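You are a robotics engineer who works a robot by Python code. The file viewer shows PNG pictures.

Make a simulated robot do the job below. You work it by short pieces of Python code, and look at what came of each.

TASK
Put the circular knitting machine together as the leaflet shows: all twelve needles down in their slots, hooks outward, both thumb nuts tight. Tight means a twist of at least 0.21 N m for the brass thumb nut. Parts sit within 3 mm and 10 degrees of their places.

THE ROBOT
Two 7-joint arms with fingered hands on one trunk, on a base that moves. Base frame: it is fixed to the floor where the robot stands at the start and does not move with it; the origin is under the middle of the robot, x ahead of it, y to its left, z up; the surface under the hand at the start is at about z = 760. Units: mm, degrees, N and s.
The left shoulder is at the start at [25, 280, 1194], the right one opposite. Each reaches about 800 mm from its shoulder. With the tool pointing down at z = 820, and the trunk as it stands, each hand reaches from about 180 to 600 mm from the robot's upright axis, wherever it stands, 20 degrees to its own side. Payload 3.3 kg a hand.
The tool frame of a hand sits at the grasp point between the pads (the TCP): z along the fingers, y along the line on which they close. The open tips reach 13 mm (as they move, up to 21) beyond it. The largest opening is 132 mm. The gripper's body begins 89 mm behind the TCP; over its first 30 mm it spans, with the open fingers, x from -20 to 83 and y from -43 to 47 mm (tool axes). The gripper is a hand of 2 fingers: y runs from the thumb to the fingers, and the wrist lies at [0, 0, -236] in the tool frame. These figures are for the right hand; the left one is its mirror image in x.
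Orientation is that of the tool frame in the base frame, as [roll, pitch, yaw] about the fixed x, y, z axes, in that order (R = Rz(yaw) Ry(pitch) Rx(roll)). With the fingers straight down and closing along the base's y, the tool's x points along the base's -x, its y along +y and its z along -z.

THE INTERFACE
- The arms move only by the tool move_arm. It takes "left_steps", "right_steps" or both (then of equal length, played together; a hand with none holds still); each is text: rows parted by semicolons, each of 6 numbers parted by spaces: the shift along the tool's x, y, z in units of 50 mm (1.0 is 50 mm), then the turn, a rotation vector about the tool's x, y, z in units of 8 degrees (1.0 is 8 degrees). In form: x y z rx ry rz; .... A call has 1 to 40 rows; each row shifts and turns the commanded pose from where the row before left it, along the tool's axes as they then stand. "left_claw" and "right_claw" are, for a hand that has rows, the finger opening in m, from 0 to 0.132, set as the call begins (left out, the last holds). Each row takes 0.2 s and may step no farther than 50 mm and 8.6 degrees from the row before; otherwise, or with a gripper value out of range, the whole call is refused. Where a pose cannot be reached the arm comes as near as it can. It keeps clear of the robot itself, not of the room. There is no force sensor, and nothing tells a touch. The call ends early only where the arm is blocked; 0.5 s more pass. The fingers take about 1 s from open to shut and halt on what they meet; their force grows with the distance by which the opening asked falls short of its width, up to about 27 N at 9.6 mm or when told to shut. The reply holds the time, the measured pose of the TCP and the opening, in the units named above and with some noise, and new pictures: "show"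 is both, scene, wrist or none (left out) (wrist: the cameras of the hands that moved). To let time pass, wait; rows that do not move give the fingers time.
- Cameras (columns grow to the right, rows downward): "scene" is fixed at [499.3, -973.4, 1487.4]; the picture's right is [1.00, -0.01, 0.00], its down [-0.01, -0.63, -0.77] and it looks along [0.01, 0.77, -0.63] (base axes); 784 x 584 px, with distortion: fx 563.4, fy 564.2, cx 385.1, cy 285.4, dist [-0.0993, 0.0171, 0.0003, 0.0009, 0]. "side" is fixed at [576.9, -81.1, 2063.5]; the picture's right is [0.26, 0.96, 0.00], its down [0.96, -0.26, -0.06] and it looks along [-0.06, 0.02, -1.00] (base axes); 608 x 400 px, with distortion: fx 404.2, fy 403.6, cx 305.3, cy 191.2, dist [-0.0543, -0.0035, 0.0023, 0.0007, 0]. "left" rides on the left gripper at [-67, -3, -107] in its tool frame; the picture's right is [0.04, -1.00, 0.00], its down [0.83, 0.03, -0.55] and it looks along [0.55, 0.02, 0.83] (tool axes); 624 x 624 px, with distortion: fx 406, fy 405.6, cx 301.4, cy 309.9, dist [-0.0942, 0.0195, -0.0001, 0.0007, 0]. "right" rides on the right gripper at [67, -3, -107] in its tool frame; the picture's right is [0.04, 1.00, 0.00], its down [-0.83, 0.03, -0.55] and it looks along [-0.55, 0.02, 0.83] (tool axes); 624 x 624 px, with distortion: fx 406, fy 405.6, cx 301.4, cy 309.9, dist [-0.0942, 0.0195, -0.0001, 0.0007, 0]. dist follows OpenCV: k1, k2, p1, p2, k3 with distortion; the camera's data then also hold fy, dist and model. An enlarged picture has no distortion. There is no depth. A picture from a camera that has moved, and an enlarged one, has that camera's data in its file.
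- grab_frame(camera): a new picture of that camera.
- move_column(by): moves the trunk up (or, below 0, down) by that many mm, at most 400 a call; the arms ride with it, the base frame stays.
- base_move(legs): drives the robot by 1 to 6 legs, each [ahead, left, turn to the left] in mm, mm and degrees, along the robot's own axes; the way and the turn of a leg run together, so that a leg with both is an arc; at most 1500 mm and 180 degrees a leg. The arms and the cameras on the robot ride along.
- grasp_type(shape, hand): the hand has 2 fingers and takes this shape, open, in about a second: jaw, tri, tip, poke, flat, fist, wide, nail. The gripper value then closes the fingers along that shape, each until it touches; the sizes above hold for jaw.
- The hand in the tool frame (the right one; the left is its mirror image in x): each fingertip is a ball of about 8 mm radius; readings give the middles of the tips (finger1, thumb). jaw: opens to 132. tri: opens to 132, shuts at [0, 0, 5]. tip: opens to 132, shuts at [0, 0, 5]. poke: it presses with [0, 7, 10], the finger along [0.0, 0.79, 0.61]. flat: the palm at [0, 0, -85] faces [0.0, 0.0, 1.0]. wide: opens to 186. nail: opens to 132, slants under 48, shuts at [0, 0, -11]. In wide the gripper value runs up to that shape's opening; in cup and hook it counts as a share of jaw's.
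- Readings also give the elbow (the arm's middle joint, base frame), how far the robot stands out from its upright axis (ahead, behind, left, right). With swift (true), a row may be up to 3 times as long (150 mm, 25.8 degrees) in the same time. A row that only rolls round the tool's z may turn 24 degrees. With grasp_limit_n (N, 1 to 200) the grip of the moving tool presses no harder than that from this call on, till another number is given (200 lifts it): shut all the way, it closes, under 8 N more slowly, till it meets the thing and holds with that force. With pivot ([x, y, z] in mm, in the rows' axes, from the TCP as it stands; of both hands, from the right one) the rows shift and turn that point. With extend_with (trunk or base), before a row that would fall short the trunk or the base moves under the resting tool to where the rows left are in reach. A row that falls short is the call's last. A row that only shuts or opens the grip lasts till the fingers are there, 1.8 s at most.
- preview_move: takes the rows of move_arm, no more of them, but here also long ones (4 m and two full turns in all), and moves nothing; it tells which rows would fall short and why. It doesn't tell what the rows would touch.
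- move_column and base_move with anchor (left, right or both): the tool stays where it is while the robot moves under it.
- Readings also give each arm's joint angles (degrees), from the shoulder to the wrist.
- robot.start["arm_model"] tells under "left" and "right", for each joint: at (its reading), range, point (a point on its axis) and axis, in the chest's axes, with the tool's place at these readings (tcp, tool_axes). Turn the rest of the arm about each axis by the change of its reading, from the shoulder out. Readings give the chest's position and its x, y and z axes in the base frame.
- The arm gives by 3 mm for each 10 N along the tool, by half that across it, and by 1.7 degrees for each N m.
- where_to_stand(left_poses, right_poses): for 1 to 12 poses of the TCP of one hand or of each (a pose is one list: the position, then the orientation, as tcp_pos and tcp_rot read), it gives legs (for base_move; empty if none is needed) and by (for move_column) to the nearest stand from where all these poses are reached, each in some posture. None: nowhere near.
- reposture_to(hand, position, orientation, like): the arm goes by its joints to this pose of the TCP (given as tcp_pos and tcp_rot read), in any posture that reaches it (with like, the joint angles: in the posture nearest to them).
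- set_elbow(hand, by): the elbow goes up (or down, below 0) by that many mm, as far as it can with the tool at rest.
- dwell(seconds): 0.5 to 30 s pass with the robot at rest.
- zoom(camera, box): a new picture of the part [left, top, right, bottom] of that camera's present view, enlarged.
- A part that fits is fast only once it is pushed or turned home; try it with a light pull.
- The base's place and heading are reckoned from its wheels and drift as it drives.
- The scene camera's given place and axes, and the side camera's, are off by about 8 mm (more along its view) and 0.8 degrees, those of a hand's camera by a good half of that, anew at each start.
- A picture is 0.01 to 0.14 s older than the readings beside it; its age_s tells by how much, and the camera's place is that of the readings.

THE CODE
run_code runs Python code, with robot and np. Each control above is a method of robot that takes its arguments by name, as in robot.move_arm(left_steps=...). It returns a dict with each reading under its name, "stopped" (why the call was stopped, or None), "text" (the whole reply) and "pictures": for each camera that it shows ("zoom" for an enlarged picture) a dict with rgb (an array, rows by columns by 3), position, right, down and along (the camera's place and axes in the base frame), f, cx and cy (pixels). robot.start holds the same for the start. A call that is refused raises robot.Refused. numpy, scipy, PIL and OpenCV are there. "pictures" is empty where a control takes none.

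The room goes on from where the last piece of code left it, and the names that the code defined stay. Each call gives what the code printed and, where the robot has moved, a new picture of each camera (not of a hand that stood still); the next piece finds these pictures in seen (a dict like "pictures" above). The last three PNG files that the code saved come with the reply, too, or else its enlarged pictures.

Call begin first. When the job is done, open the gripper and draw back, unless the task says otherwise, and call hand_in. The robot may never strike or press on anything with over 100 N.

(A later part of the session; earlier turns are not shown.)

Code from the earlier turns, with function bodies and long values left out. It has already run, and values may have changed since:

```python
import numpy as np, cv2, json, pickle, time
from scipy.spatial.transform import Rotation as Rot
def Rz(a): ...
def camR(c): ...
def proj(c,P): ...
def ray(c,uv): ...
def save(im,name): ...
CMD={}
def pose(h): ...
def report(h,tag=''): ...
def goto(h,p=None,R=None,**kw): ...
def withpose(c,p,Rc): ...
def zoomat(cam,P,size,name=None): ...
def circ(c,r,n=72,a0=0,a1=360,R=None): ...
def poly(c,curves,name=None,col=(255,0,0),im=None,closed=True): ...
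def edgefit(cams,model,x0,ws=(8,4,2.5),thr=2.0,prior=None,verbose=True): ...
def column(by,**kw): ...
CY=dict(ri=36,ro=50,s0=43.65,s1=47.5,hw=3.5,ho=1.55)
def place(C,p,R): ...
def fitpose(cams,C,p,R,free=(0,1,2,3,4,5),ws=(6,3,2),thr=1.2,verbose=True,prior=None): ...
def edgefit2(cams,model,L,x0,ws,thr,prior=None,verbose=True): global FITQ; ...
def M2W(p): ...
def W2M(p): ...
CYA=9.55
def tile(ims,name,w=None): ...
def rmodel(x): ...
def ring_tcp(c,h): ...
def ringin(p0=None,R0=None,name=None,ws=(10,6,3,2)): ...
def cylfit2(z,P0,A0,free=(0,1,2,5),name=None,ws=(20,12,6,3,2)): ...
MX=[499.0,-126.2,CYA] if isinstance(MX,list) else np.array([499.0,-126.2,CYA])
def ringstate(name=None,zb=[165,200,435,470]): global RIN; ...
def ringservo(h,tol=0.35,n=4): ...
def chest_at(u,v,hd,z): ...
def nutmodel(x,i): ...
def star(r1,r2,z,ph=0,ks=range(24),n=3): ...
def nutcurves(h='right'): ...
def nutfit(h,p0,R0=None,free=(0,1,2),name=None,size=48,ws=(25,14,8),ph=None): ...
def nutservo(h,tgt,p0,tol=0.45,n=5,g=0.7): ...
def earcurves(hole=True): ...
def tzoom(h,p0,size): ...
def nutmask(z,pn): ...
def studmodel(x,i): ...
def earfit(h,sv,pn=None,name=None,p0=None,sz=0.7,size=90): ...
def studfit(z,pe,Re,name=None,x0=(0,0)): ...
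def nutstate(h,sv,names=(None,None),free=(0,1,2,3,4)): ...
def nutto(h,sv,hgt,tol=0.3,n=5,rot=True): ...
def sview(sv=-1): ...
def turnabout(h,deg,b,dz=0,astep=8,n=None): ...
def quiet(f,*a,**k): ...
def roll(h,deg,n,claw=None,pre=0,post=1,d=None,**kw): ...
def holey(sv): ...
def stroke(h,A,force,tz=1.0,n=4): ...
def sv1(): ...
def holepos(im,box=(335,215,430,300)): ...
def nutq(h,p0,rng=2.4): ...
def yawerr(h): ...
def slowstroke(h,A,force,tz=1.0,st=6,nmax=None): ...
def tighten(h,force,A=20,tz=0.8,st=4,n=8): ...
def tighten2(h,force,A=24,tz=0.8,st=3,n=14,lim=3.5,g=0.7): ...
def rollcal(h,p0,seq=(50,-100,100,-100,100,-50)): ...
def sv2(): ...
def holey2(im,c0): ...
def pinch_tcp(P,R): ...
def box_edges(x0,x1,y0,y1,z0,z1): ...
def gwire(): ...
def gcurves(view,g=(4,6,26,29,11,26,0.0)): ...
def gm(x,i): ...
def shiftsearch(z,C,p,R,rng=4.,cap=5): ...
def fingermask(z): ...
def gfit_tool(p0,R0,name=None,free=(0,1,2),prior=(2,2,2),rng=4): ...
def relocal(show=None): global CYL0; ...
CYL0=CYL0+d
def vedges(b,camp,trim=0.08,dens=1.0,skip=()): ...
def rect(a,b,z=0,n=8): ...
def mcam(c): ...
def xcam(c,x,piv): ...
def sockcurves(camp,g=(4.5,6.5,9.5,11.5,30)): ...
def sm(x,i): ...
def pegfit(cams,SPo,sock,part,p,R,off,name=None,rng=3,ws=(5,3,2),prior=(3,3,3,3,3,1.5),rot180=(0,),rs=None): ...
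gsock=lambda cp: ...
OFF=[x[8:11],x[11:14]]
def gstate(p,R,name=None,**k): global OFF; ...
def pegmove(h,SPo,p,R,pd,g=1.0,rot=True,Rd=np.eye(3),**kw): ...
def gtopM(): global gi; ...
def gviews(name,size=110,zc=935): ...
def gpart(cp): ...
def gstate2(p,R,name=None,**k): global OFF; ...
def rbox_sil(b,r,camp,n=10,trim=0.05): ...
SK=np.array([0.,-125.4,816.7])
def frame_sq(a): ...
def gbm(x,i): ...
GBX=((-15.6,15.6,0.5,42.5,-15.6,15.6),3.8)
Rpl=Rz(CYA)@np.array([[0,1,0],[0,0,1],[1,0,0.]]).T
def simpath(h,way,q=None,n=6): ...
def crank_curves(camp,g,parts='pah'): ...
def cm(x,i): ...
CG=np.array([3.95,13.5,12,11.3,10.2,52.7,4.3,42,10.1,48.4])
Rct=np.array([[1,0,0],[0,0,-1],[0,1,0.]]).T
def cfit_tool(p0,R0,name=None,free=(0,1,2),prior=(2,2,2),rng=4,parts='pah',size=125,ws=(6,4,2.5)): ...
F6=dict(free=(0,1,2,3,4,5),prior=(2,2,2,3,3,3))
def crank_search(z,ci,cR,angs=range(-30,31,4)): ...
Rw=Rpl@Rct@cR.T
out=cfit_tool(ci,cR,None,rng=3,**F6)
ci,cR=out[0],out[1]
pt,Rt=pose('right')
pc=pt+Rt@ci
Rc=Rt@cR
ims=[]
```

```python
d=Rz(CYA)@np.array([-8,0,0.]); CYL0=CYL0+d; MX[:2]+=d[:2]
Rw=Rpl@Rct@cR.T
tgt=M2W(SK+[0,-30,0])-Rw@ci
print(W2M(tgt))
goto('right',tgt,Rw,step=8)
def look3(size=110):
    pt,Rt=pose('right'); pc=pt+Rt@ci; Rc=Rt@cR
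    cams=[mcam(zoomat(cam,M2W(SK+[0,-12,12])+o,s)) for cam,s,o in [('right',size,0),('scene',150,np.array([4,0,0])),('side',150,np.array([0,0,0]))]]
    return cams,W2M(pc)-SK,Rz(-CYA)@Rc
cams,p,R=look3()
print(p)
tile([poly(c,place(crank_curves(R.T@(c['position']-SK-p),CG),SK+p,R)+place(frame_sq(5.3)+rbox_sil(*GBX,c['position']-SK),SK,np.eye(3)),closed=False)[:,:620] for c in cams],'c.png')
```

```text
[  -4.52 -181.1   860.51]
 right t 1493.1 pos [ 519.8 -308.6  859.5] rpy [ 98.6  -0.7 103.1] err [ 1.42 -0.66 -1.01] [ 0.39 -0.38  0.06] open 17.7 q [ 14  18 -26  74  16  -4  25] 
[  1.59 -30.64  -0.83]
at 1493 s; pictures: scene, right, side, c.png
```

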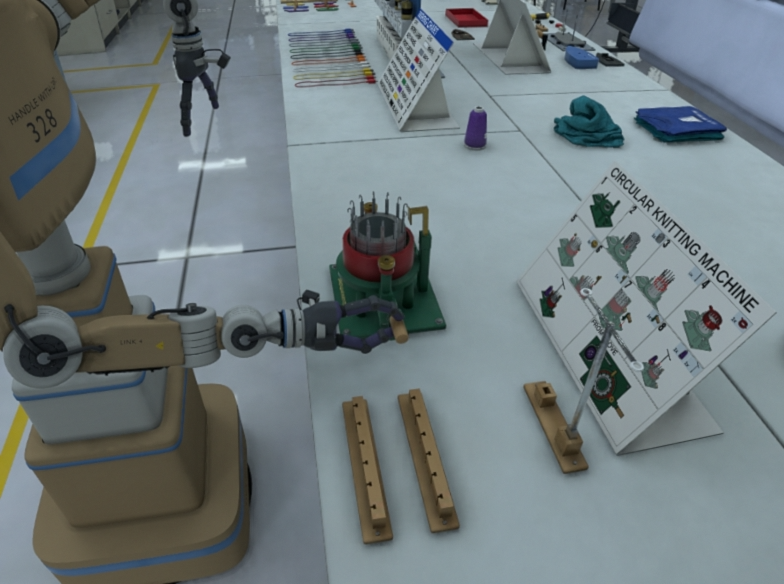

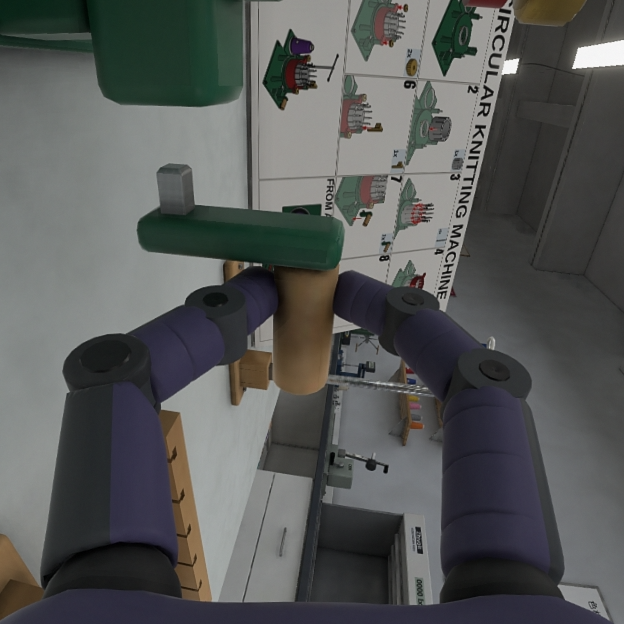

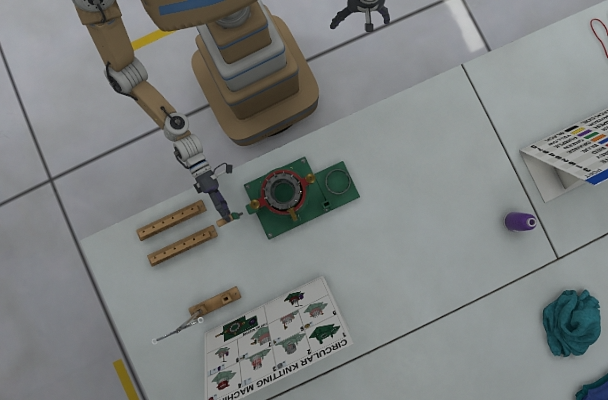

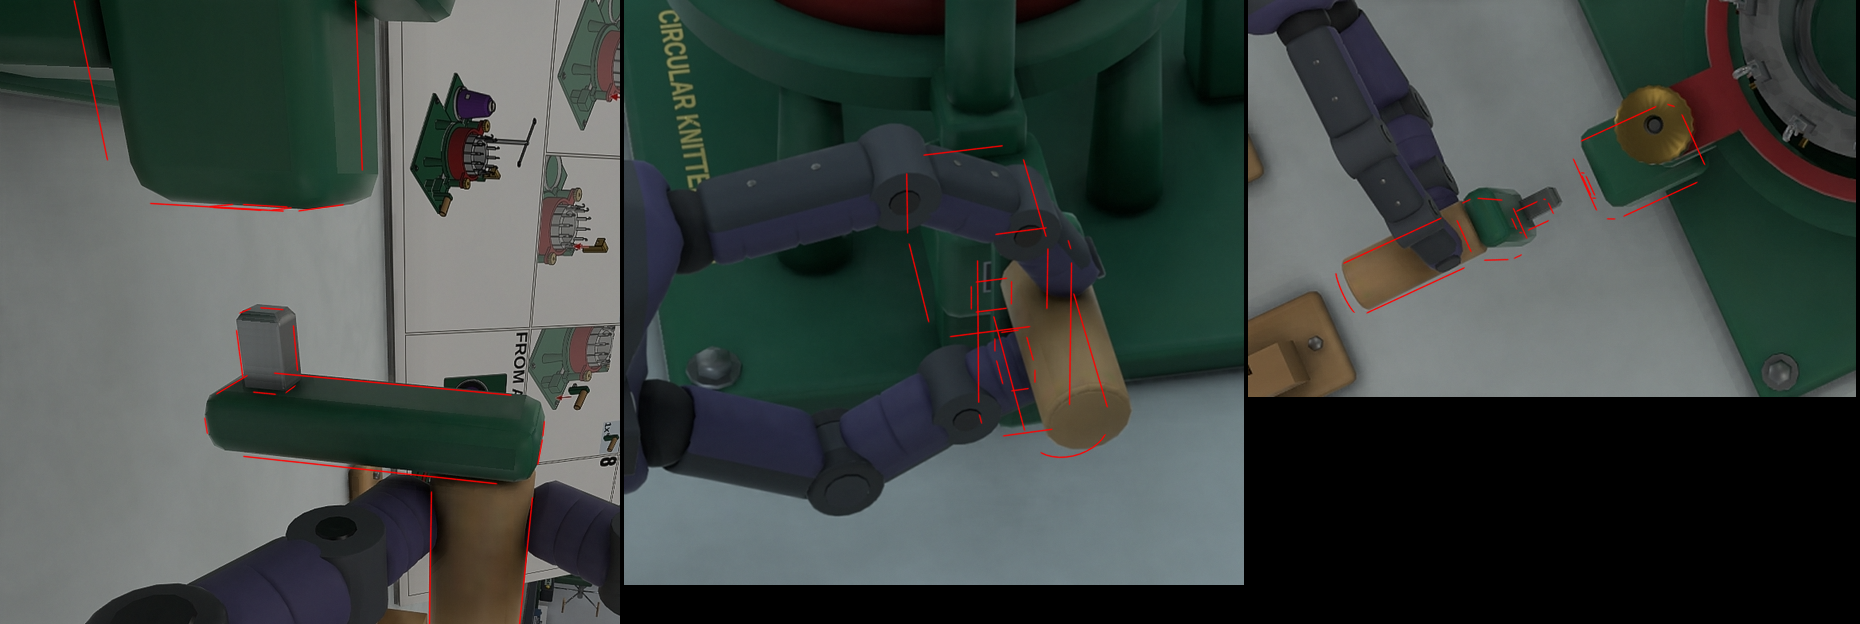

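```python
OFFC=[np.array([0,0,2.5]),np.array([4.6,0,2.]),np.array([-4,2,0.])]
def gsock(camp): 
    C=rbox_sil(*GBX,camp)
    return C
def crankfit(name='c.png',rng=3,cams=None,p=None,R=None):
    global OFFC,CAMS
    if cams is None: cams,p,R=look3()
    CAMS=(cams,p,R)
    off=[o.copy() for o in OFFC]
    for c in cams[:1]: c['mask']=fingermask(c)
    SC=[gsock(c['position']-SK) for c in cams]; SC[1]=SC[1]+frame_sq(5.0)
    qs=[]
    for i,c in enumerate(cams):
        q=shiftsearch(c,SC[i],SK+off[i],np.eye(3),rng,cap=3)
        q,_=fitpose([c],SC[i],q,np.eye(3),free=(0,1,2),ws=(4,2.5),thr=0.8,prior=[1,1,1],verbose=False); off[i]=q-SK; qs.append(np.round(FITQ,2))
    p=p-off[0]
    PC=[crank_curves(R.T@(c['position']-SK-off[i]-p),CG) for i,c in enumerate(cams)]
    obs=[]
    for i,c in enumerate(cams):
        q=shiftsearch(c,PC[i],SK+off[i]+p,R,rng,cap=4); obs.append((withpose(c,c['position']-SK-off[i],camR(c).T),proj(c,q)[0]))
    A=np.eye(3)*0.02; b=A@p
    for c,uv in obs: o,v=ray(c,uv); M=np.eye(3)-np.outer(v,v); A=A+M; b=b+M@o
    p=np.linalg.solve(A,b)
    def m(x,i): return place(PC[i],SK+off[i]+p+x[:3],Rot.from_rotvec(x[3:6],degrees=True).as_matrix()@R)
    x=edgefit(cams,m,np.zeros(6),ws=(5,3,2),thr=1.0,prior=[3,3,3,1,1,1],verbose=False)
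    p=p+x[:3]; R2=Rot.from_rotvec(x[3:6],degrees=True).as_matrix()@R
    if name: tile([poly(c,m(x,i)+place(SC[i],SK+off[i],np.eye(3)),closed=False)[:,[0,120,0][i]:[0,120,0][i]+610] for i,c in enumerate(cams)],name)
    tip=p+R2@np.array([CG[1],0,0])
    print('root',p,'tip',tip,'turn',Rot.from_matrix(R2@(Rz(-CYA)@Rpl@Rct).T).as_rotvec(degrees=True),'offs',np.round(off,1).tolist(),qs)
    return p,R2,off
pp,RR,off=crankfit(cams=cams,p=p,R=R)
```

```text
root [  1.39 -30.71  -3.23] tip [  1.2  -17.22  -2.93] turn [1.27 0.38 0.79] offs [[1.9, 0.3, 2.4], [3.2, 2.1, 4.4], [-3.0, 4.6, -0.4]] [array([36.  , 60.  ,  0.28]), array([66.  , 92.  ,  0.62]), array([50.  , 60.  ,  0.28])]
at 1493 s; pictures: c.png
```

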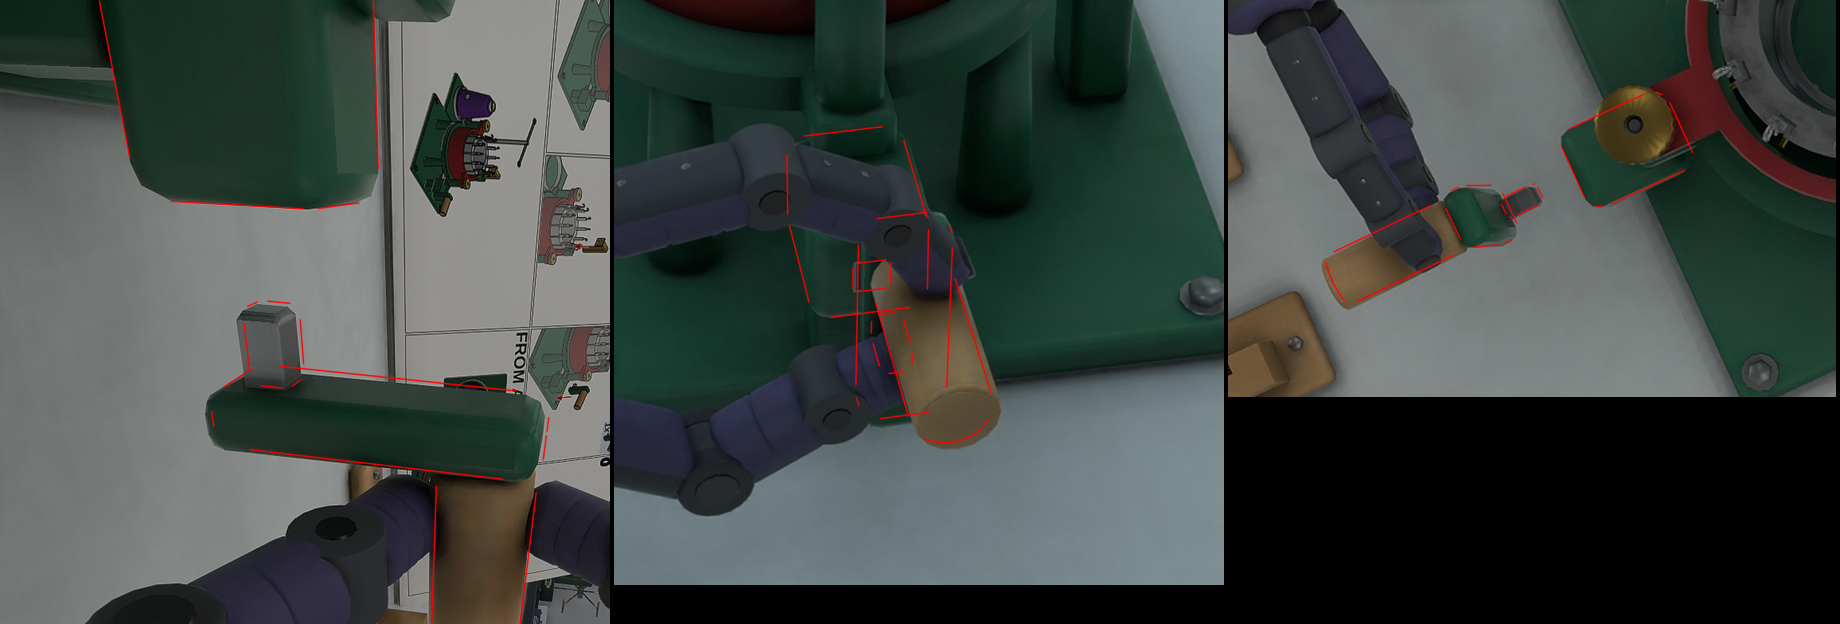

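```python
def crankfit(name='c.png',rng=2.5,cams=None,p=None,R=None,useu=(1,2)):
    global OFFC,CAMS,ci,cR
    if cams is None:
        cams,p,R=look3()
    CAMS=(cams,p,R)
    c=cams[0]; c['mask']=fingermask(c)
    PC=crank_curves(R.T@(c['position']-SK-p),CG)
    q,R=fitpose([c],PC,SK+p,R,ws=(5,3,2),prior=[1,1,1,1,1,1],verbose=False); p=q-SK; fq=np.round(FITQ,2)
    off=[o.copy() for o in OFFC]
    SC=[gsock(c['position']-SK) for c in cams]; SC[1]=SC[1]+frame_sq(5.0)
    qs=[]
    for i,c in enumerate(cams):
        q=shiftsearch(c,SC[i],SK+off[i],np.eye(3),rng,cap=3)
        q,_=fitpose([c],SC[i],q,np.eye(3),free=(0,1,2),ws=(4,2.5),thr=0.8,prior=[1,1,1],verbose=False); off[i]=q-SK; qs.append(np.round(FITQ,2))
    pr=p-off[0]
    PC=[crank_curves(R.T@(c['position']-SK-off[i]-pr),CG) for i,c in enumerate(cams)]
    ps=[pr]
    for i in (1,2):
        c=cams[i]
        q=shiftsearch(c,PC[i],SK+off[i]+pr,R,rng,cap=4)
        q,_=fitpose([c],PC[i],q,R,free=(0,1,2),ws=(4,2.5),thr=0.8,prior=[1,1,1],verbose=False)
        o,v=ray(c,proj(c,q)[0]); k=2 if i==2 else 1
        q=o+v*((SK+off[i]+pr)[k]-o[k])/v[k]; ps.append(q-SK-off[i])
    u=np.mean([ps[i][0] for i in useu])
    o,v=ray(cams[0],proj(cams[0],SK+off[0])[0]); dd=v*(pr[0]-u)/v[0]; pf=pr-dd
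    if name: tile([poly(c,place(PC[i],SK+off[i]+ps[i],R)+place(SC[i],SK+off[i],np.eye(3)),closed=False)[:,[0,120,0][i]:[0,120,0][i]+610] for i,c in enumerate(cams)],name)
    tip=pf+R@np.array([CG[1],0,0])
    print('per cam',np.round(ps,2).tolist(),'\nroot',pf,'tip',tip,'turn',Rot.from_matrix(R@(Rz(-CYA)@Rpl@Rct).T).as_rotvec(degrees=True),'offs',np.round(off,1).tolist(),qs,fq)
    return pf,R,off
OFFC=off
pp,RR,off=crankfit(cams=CAMS[0],p=CAMS[1],R=CAMS[2])
```

```text
per cam [[0.29, -30.53, -3.22], [2.78, -30.53, -0.72], [1.31, -31.21, -3.22]] 
root [  2.04 -30.63  -4.  ] tip [  2.41 -17.14  -3.9 ] turn [ 0.39 -0.46 -1.56] offs [[1.9, 0.3, 2.4], [3.1, 1.9, 4.6], [-3.0, 4.6, -0.5]] [array([36.  , 60.  ,  0.25]), array([66.  , 92.  ,  0.52]), array([50. , 60. ,  0.3])] [154.   188.     0.32]
at 1493 s; pictures: c.png
```

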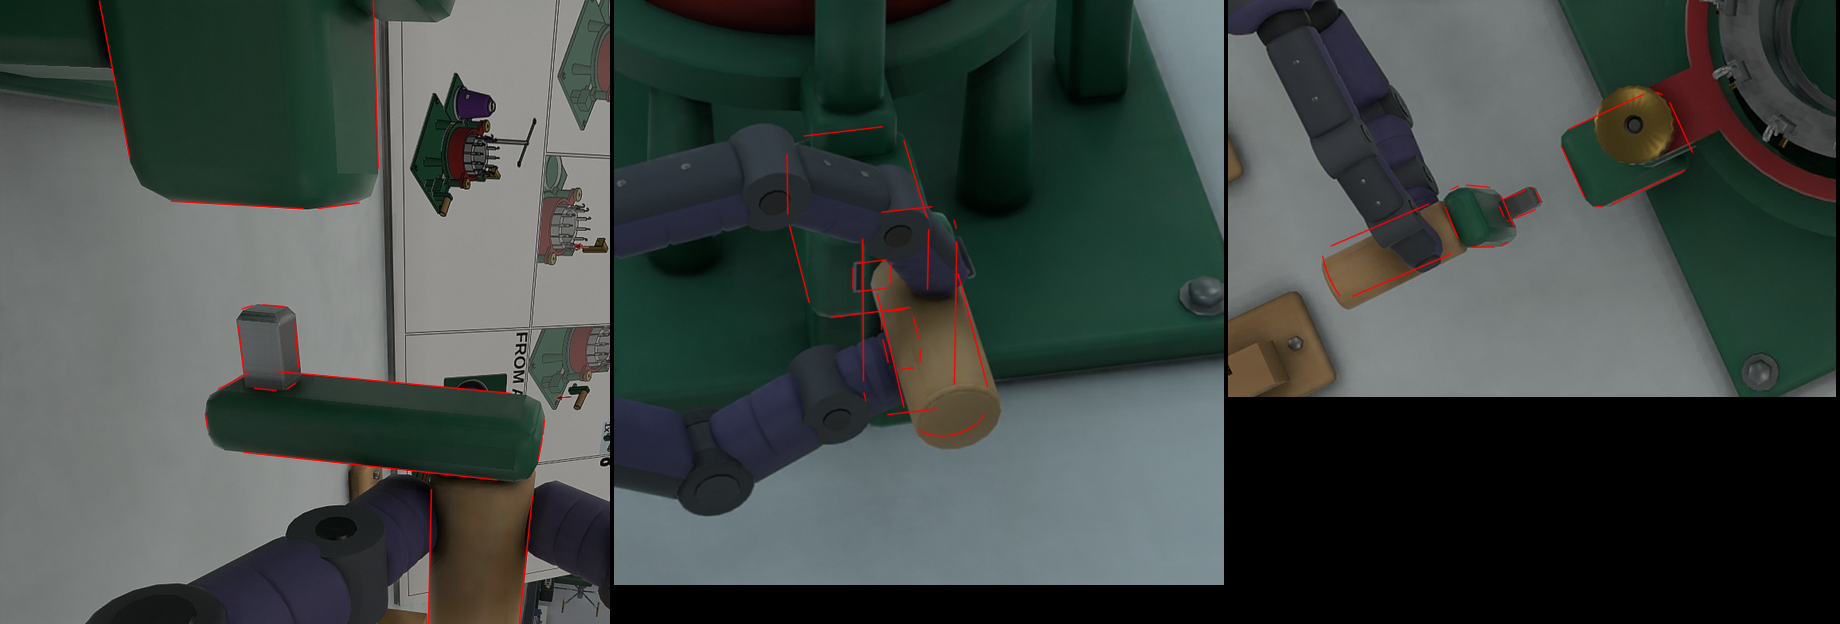

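```python
OFFC=off
def servo_move(dm,rot=(0,0,0),step=6):
    pt,Rt=pose('right'); pc=pt+Rt@ci
    Q=Rot.from_rotvec(Rz(CYA)@np.array(rot,float),degrees=True).as_matrix()
    pcm,Rcm=CMD['right']
    R2=Q@Rcm; p2=pcm+Rcm@ci+Rz(CYA)@np.array(dm,float)-R2@ci
    goto('right',p2,R2,step=step)
servo_move([-1.3,12,3.6])
pp,RR,off=crankfit(useu=(2,))
```

```text
right t 1494.2 pos [ 516.5 -297.6  864. ] rpy [ 98.8  -0.7 103. ] err [ 1.39 -1.28 -0.11] [ 0.34 -0.18 -0.04] open 17.7 q [ 14  17 -26  75  17  -6  24] 
per cam [[-1.58, -19.2, 0.87], [1.02, -19.2, 0.22], [-0.27, -19.48, 0.87]] 
root [ -0.27 -19.4    0.25] tip [ 0.11 -5.9   0.34] turn [ 0.35 -0.67 -1.59] offs [[1.5, -0.3, 1.7], [3.4, 1.2, 4.0], [-3.0, 4.6, -0.6]] [array([39.  , 60.  ,  0.33]), array([59. , 92. ,  0.6]), array([52.  , 60.  ,  0.29])] [154.   188.     0.34]
at 1494 s; pictures: scene, right, side, c.png
```

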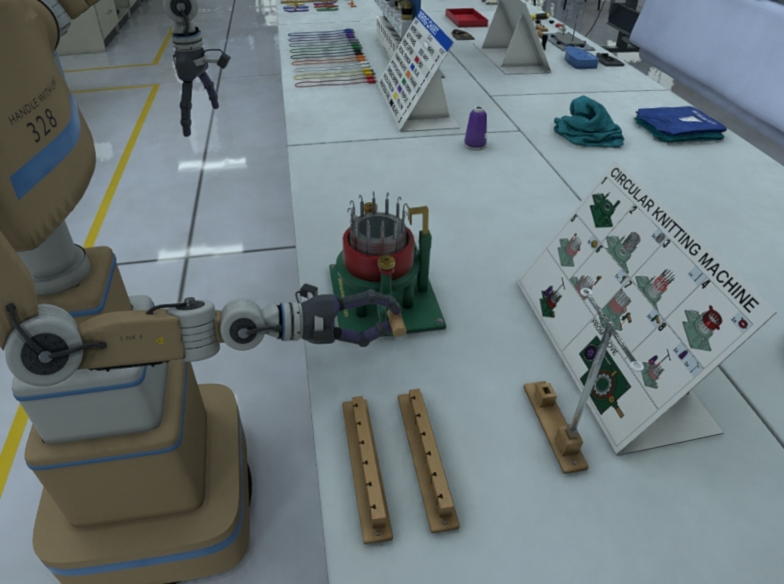

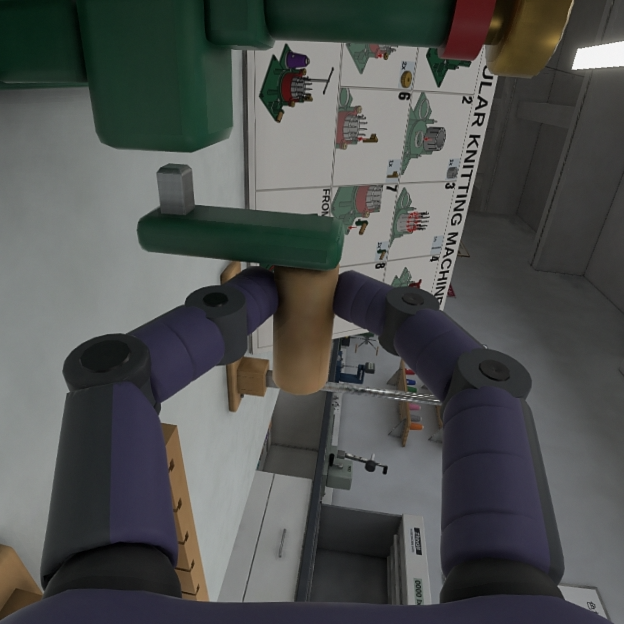

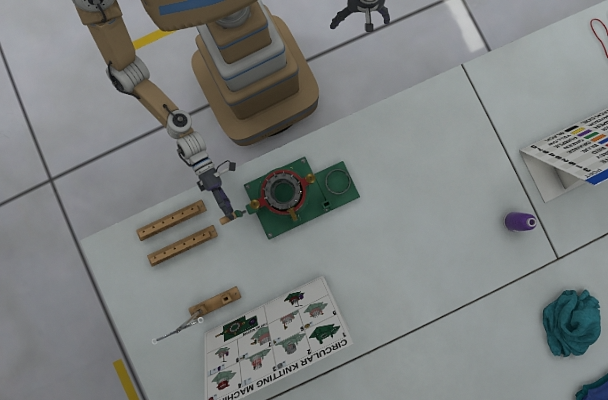

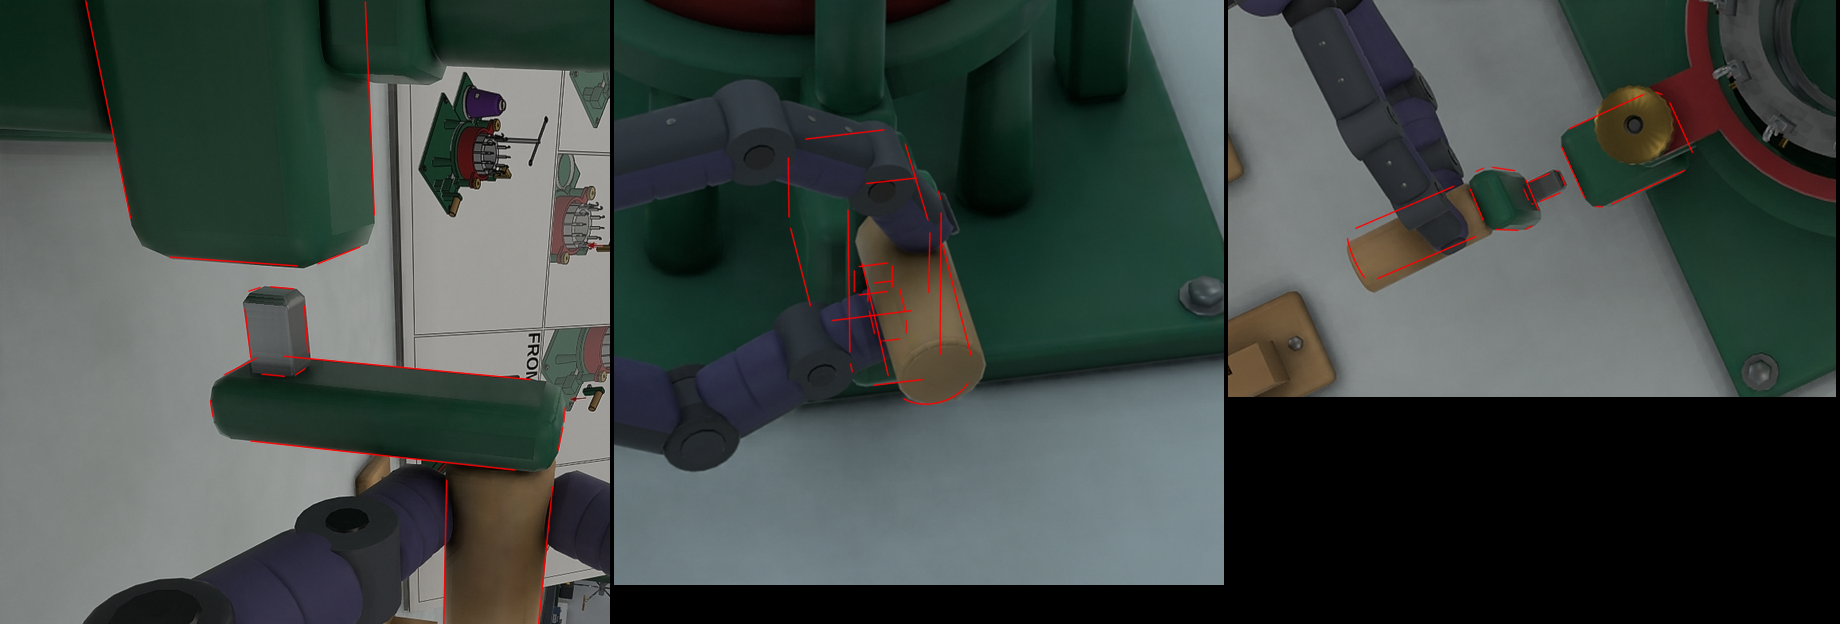

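```python
def crankrot(pp,RR,off,name='c.png'):
    cams=CAMS[0]
    PC=[crank_curves(RR.T@(c['position']-SK-off[i]-pp),CG) for i,c in enumerate(cams)]
    best=[]
    for ry in (0,1.5,3):
      for rz in (0,1.5,3):
        def m(x,i): return place(PC[i+1],SK+off[i+1]+pp+x[:3],Rot.from_rotvec(x[3:6],degrees=True).as_matrix()@RR)
        x=edgefit(cams[1:],m,np.array([0,0,0,0,ry,rz]),ws=(4,3,2),thr=1.0,prior=[1,1,1,0.5,3,3],verbose=False); best.append((FITQ[0],x))
    best.sort(key=lambda t:-t[0])
    for b in best[:4]: print(b)
    x=best[0][1]
    tile([poly(c,m(x,i),closed=False) for i,c in enumerate(cams[1:])],name)
    return x
x=crankrot(pp,RR,off)
```

```text
(144, array([-0.37, -0.3 ,  0.34, -0.04,  1.71, -0.26]))
(144, array([-0.05, -0.24,  0.44,  0.03,  0.94,  2.28]))
(144, array([-0.05, -0.24,  0.41,  0.02,  0.92,  2.36]))
(144, array([-0.04, -0.25,  0.44,  0.04,  0.94,  2.26]))
at 1494 s; pictures: c.png
```

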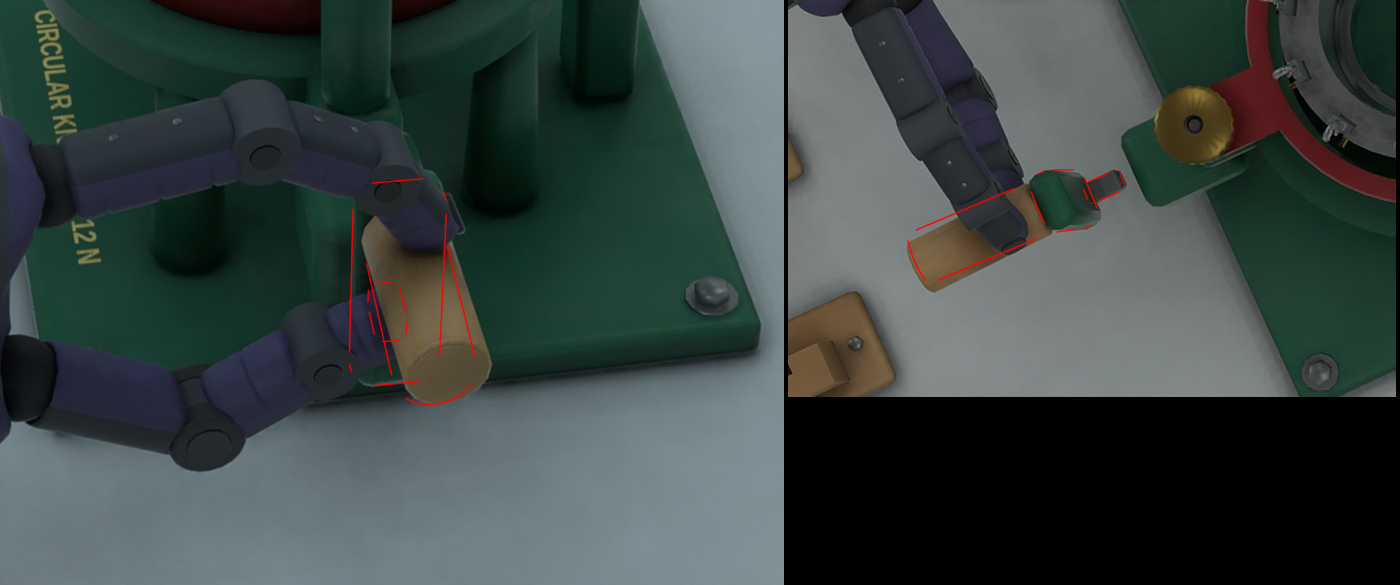

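```python
OFFC=off
servo_move([0.1,9.5,-0.4],rot=(0,0,-0.5),step=3)
pp,RR,off=crankfit(useu=(2,))
out=cfit_tool(ci,cR,None,rng=2,**F6)
```

```text
right t 1495.4 pos [ 512.9 -286.3  863.7] rpy [ 98.8  -0.7 102.6] err [-0.5   0.63 -0.01] [ 0.34 -0.18  0.06] open 17.7 q [ 14  15 -27  76  18  -6  22] 
per cam [[-1.77, -8.21, 0.56], [0.27, -8.21, 0.48], [-0.29, -11.03, 0.56]] 
root [-0.29 -8.56 -0.13] tip [ 0.25  4.93 -0.23] turn [-0.48 -3.38 -2.28] offs [[1.7, 0.1, 2.2], [5.4, -0.5, 2.5], [-3.0, 4.6, -0.7]] [array([38.  , 60.  ,  0.25]), array([52.  , 92.  ,  0.86]), array([50.  , 60.  ,  0.29])] [ 81.   188.     0.51]
  crank in tool [ 24.28 -42.73  14.3 ] pinch point [-2.76 -1.2   4.68] turn [-8.82 -6.57 -0.55] [158.   188.     0.55]
at 1495 s; pictures: scene, right, side, c.png
```

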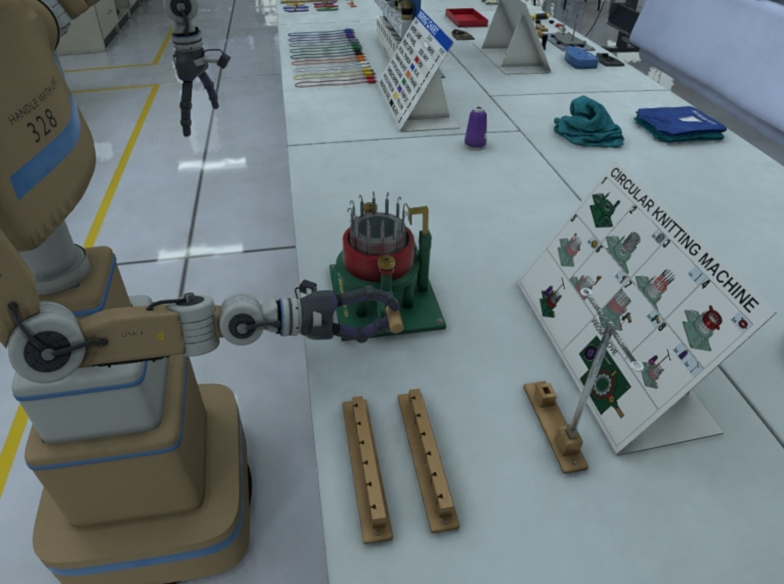

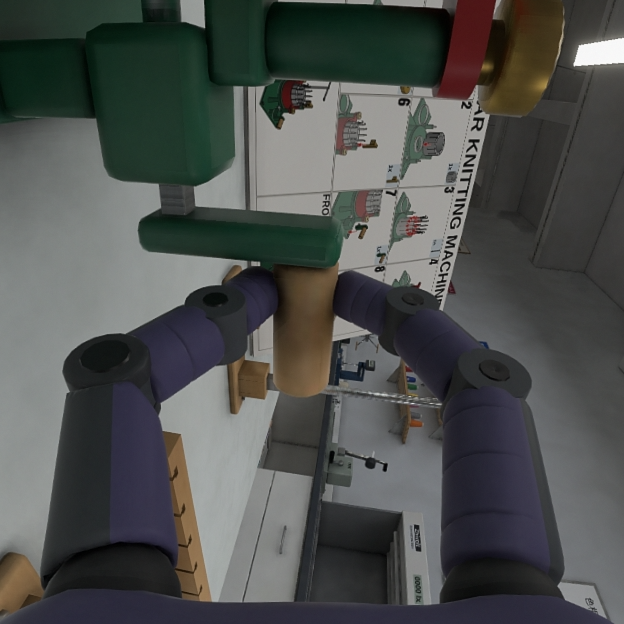

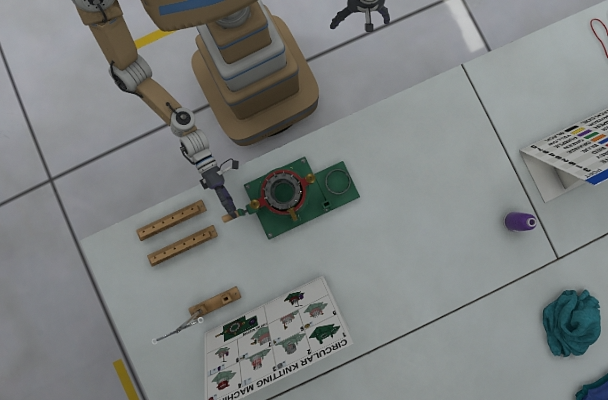

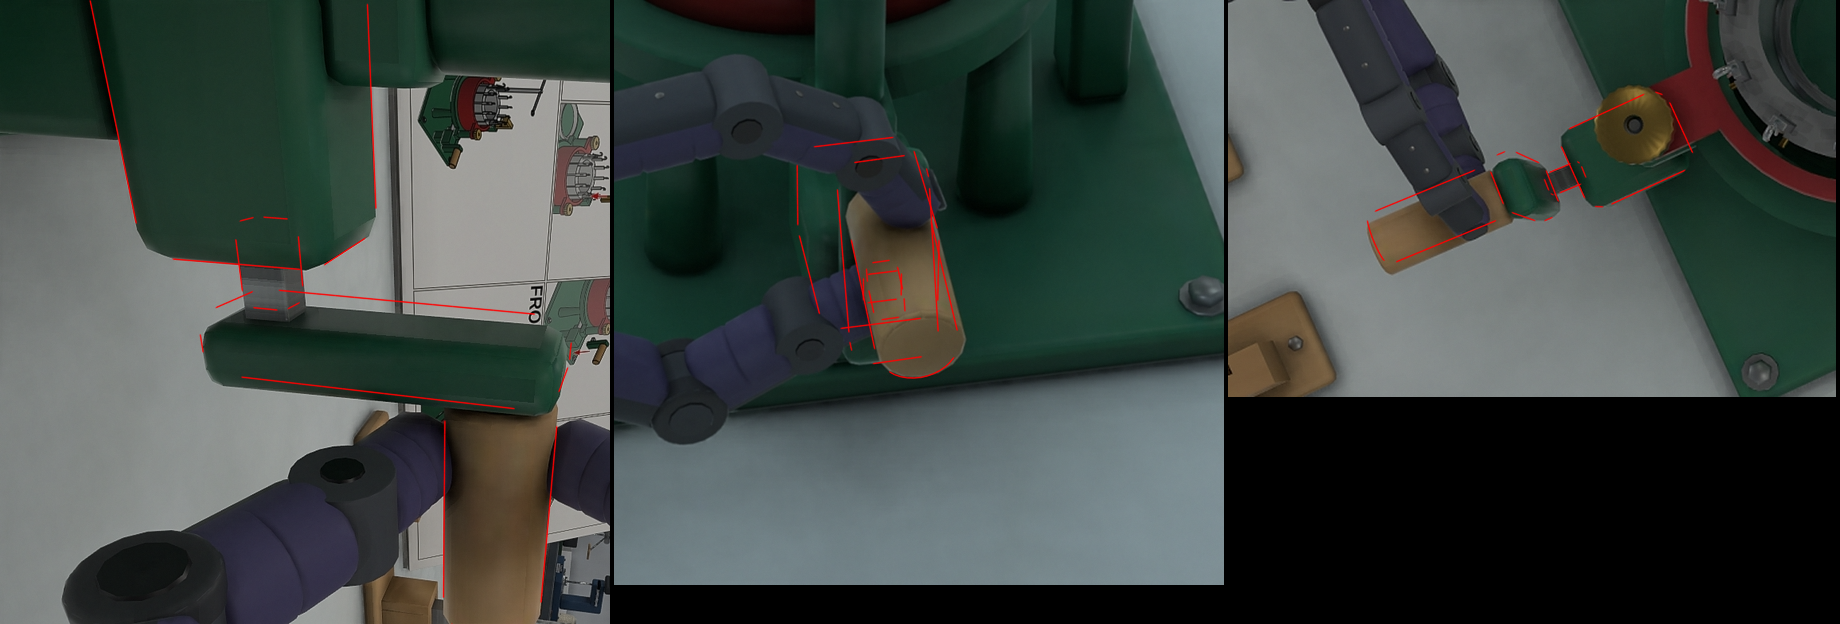

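```python
ci,cR=out[0],out[1]
out=cfit_tool(ci,cR,None,rng=2,**F6); ci,cR=out[0],out[1]
pp,RR,off=crankfit(useu=(2,),name=None)
servo_move([1.8,4.5,0],step=2.5)
out=cfit_tool(ci,cR,None,rng=2,**F6); ci,cR=out[0],out[1]
pp,RR,off=crankfit(useu=(2,))
```

```text
crank in tool [ 24.27 -42.71  14.33] pinch point [-2.78 -1.19  4.72] turn [-8.62 -6.88 -0.51] [158.   188.     0.43]
per cam [[-1.63, -8.43, 0.39], [0.99, -8.43, 0.35], [-0.26, -10.95, 0.39]] 
root [-0.26 -8.76 -0.25] tip [ 0.83  4.69 -0.39] turn [-0.56  0.67 -4.63] offs [[1.8, 0.0, 2.1], [3.3, -0.5, 2.4], [-3.0, 4.6, -0.7]] [array([37. , 60. ,  0.2]), array([56.  , 92.  ,  0.71]), array([51.  , 60.  ,  0.26])] [ 97.   188.     0.39]
 right t 1496.2 pos [ 513.5 -283.9  864.9] rpy [ 98.8  -0.6 102.6] err [-0.93 -1.7   1.19] [ 0.24 -0.21  0.06] open 17.6 q [ 14  14 -27  75  18  -6  22] 
  crank in tool [ 24.25 -43.01  13.23] pinch point [-2.89 -1.24  5.05] turn [-8.12 -4.62 -0.72] [152.   188.     0.47]
per cam [[-0.54, -6.28, 0.7], [-1.06, -6.28, -0.99], [0.54, -6.6, 0.7]] 
root [ 0.54 -6.58  0.19] tip [0.81 6.92 0.2 ] turn [ 0.04  0.75 -1.16] offs [[0.3, 0.4, 2.5], [6.5, 1.8, 5.2], [-3.0, 4.6, -0.7]] [array([38.  , 60.  ,  0.49]), array([60.  , 92.  ,  0.69]), array([51.  , 60.  ,  0.28])] [ 98.   188.     0.46]
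at 1496 s; pictures: scene, right, side, c.png
```

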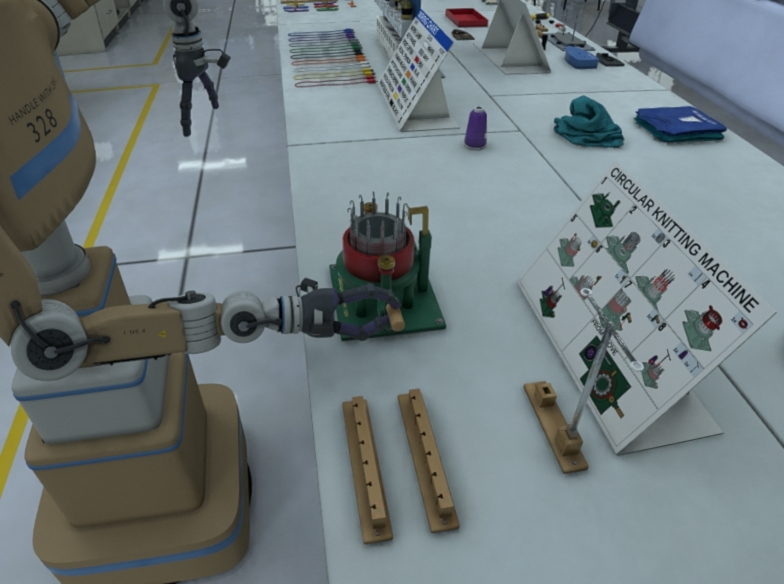

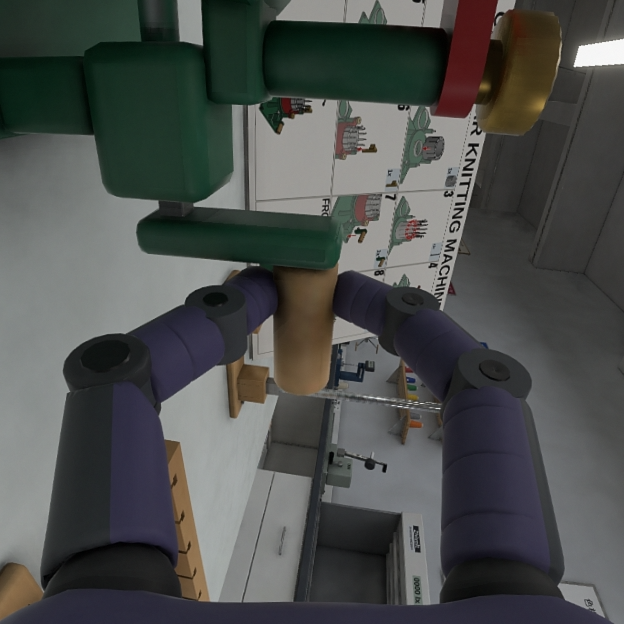

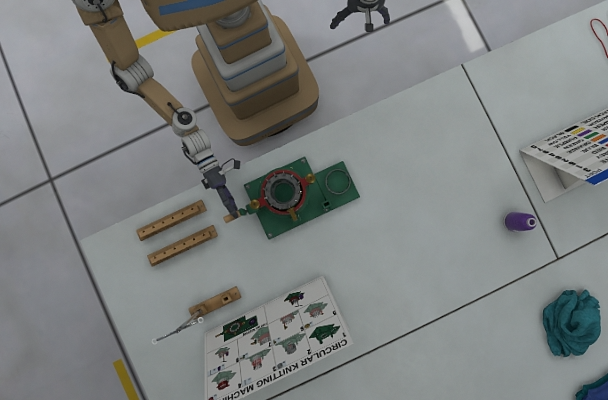

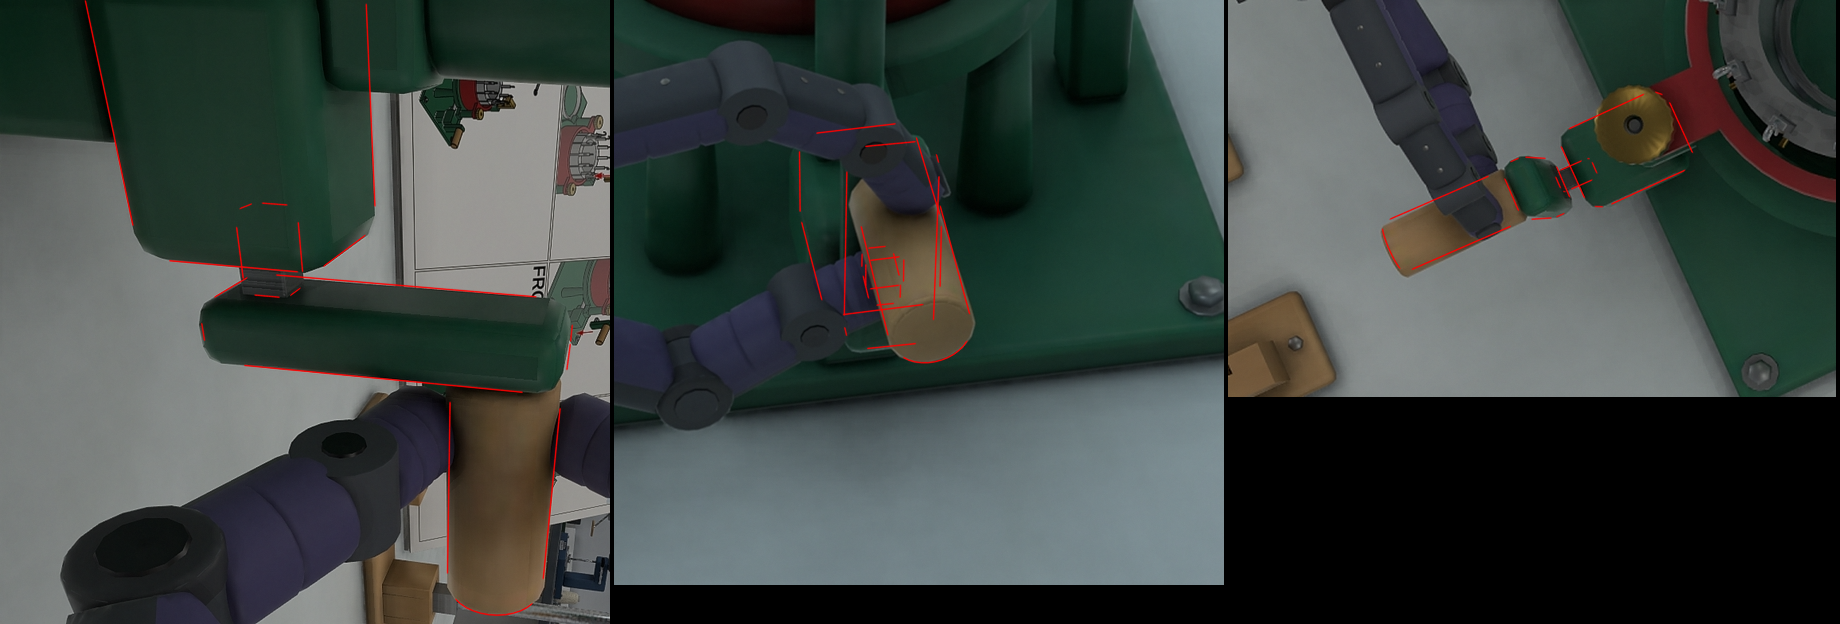

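```python
servo_move([0,5,-0.3],step=2.5)
out=cfit_tool(ci,cR,None,rng=2,**F6); ci,cR=out[0],out[1]
pp,RR,off=crankfit(useu=(2,))
```

```text
right t 1497.3 pos [ 512.6 -278.   862.3] rpy [ 98.8  -0.7 102.6] err [-1.   -0.73 -1.11] [ 0.34 -0.18  0.06] open 17.6 q [ 14  14 -27  75  19  -6  21] 
  crank in tool [ 24.95 -42.55  13.25] pinch point [-2.36 -1.27  3.36] turn [-10.    -5.38  -0.32] [116.   188.     0.36]
per cam [[-2.54, -1.3, -0.42], [0.14, -1.3, 0.75], [0.59, -0.66, -0.42]] 
root [ 0.59 -2.32 -1.89] tip [ 1.1  11.17 -1.94] turn [-0.21  0.84 -2.2 ] offs [[1.7, 1.5, 2.6], [3.5, 1.0, 4.3], [-3.7, 3.5, -0.2]] [array([37.  , 60.  ,  0.28]), array([59.  , 92.  ,  0.72]), array([50.  , 60.  ,  0.42])] [ 89.   188.     0.36]
at 1497 s; pictures: scene, right, side, c.png
```

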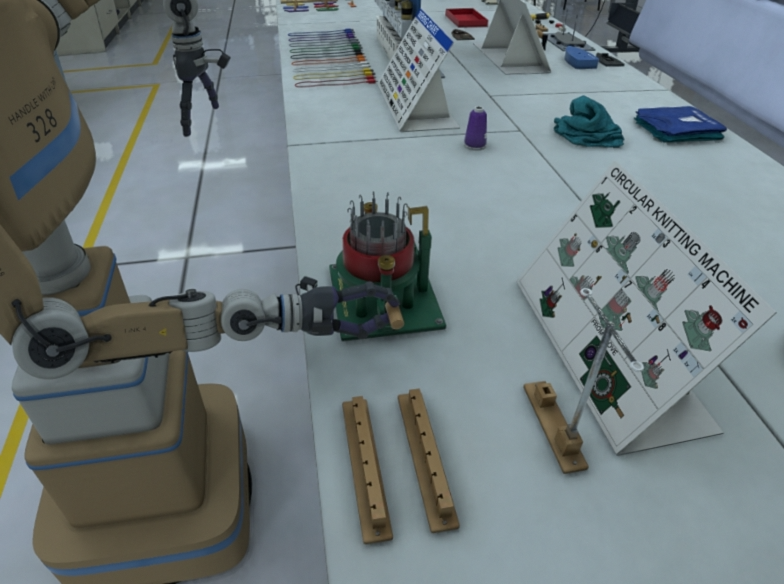

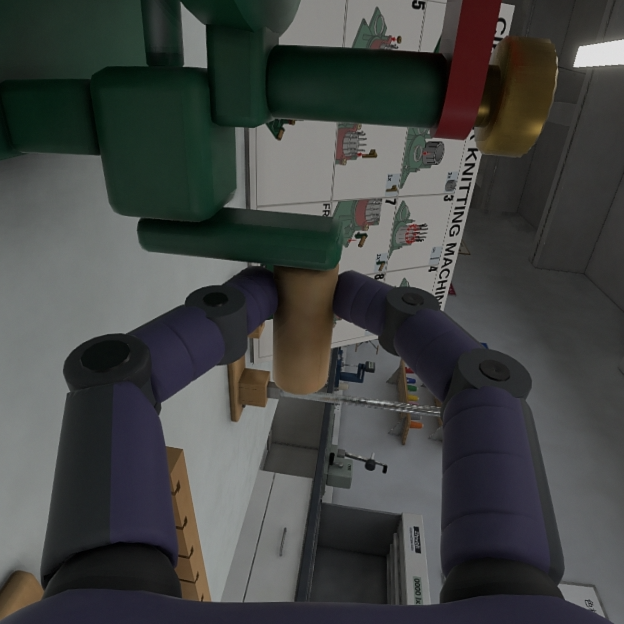

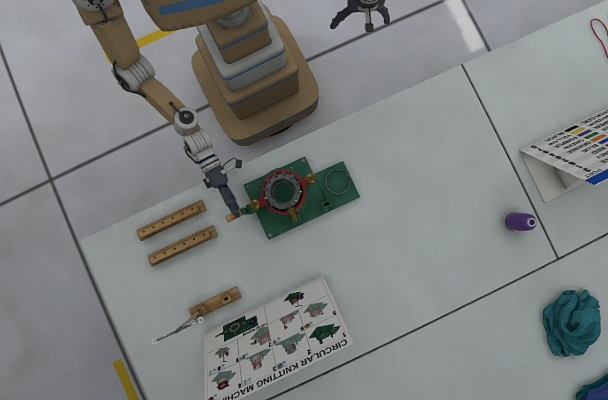

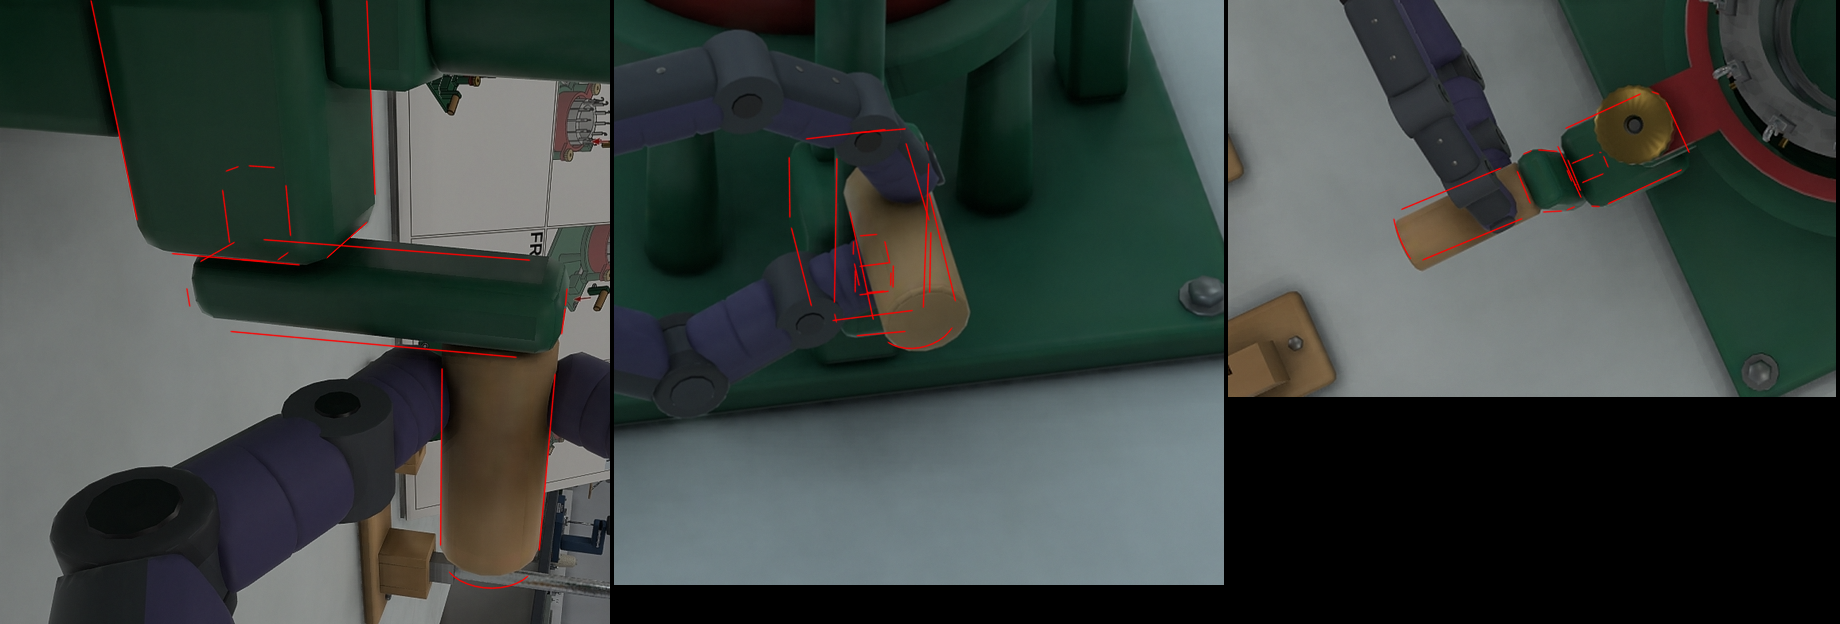

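```python
def hubview(size=70):
    z=zoomat('right',M2W(SK+[0,-3,8]),size); return z
zs=[hubview()]
servo_move([0.3,3,0.5],step=1.5)
out=cfit_tool(ci,cR,None,rng=2,**F6)
zs.append(hubview())
zs.append(zoomat('side',M2W(SK+[-3,0,0]),100))
tile([z['rgb'] for z in zs],'c.png')
```

```text
right t 1498.1 pos [ 513.4 -276.4  862.7] rpy [ 98.9  -0.6 102.5] err [-0.   -2.14 -1.21] [ 0.22 -0.11 -0.03] open 17.6 q [ 14  14 -27  75  19  -6  21] 
  crank in tool [ 24.24 -42.89  12.84] pinch point [-2.44 -1.14  3.19] turn [-9.44 -5.71 -1.14] [113.   188.     0.31]
at 1498 s; pictures: scene, side, c.png
```

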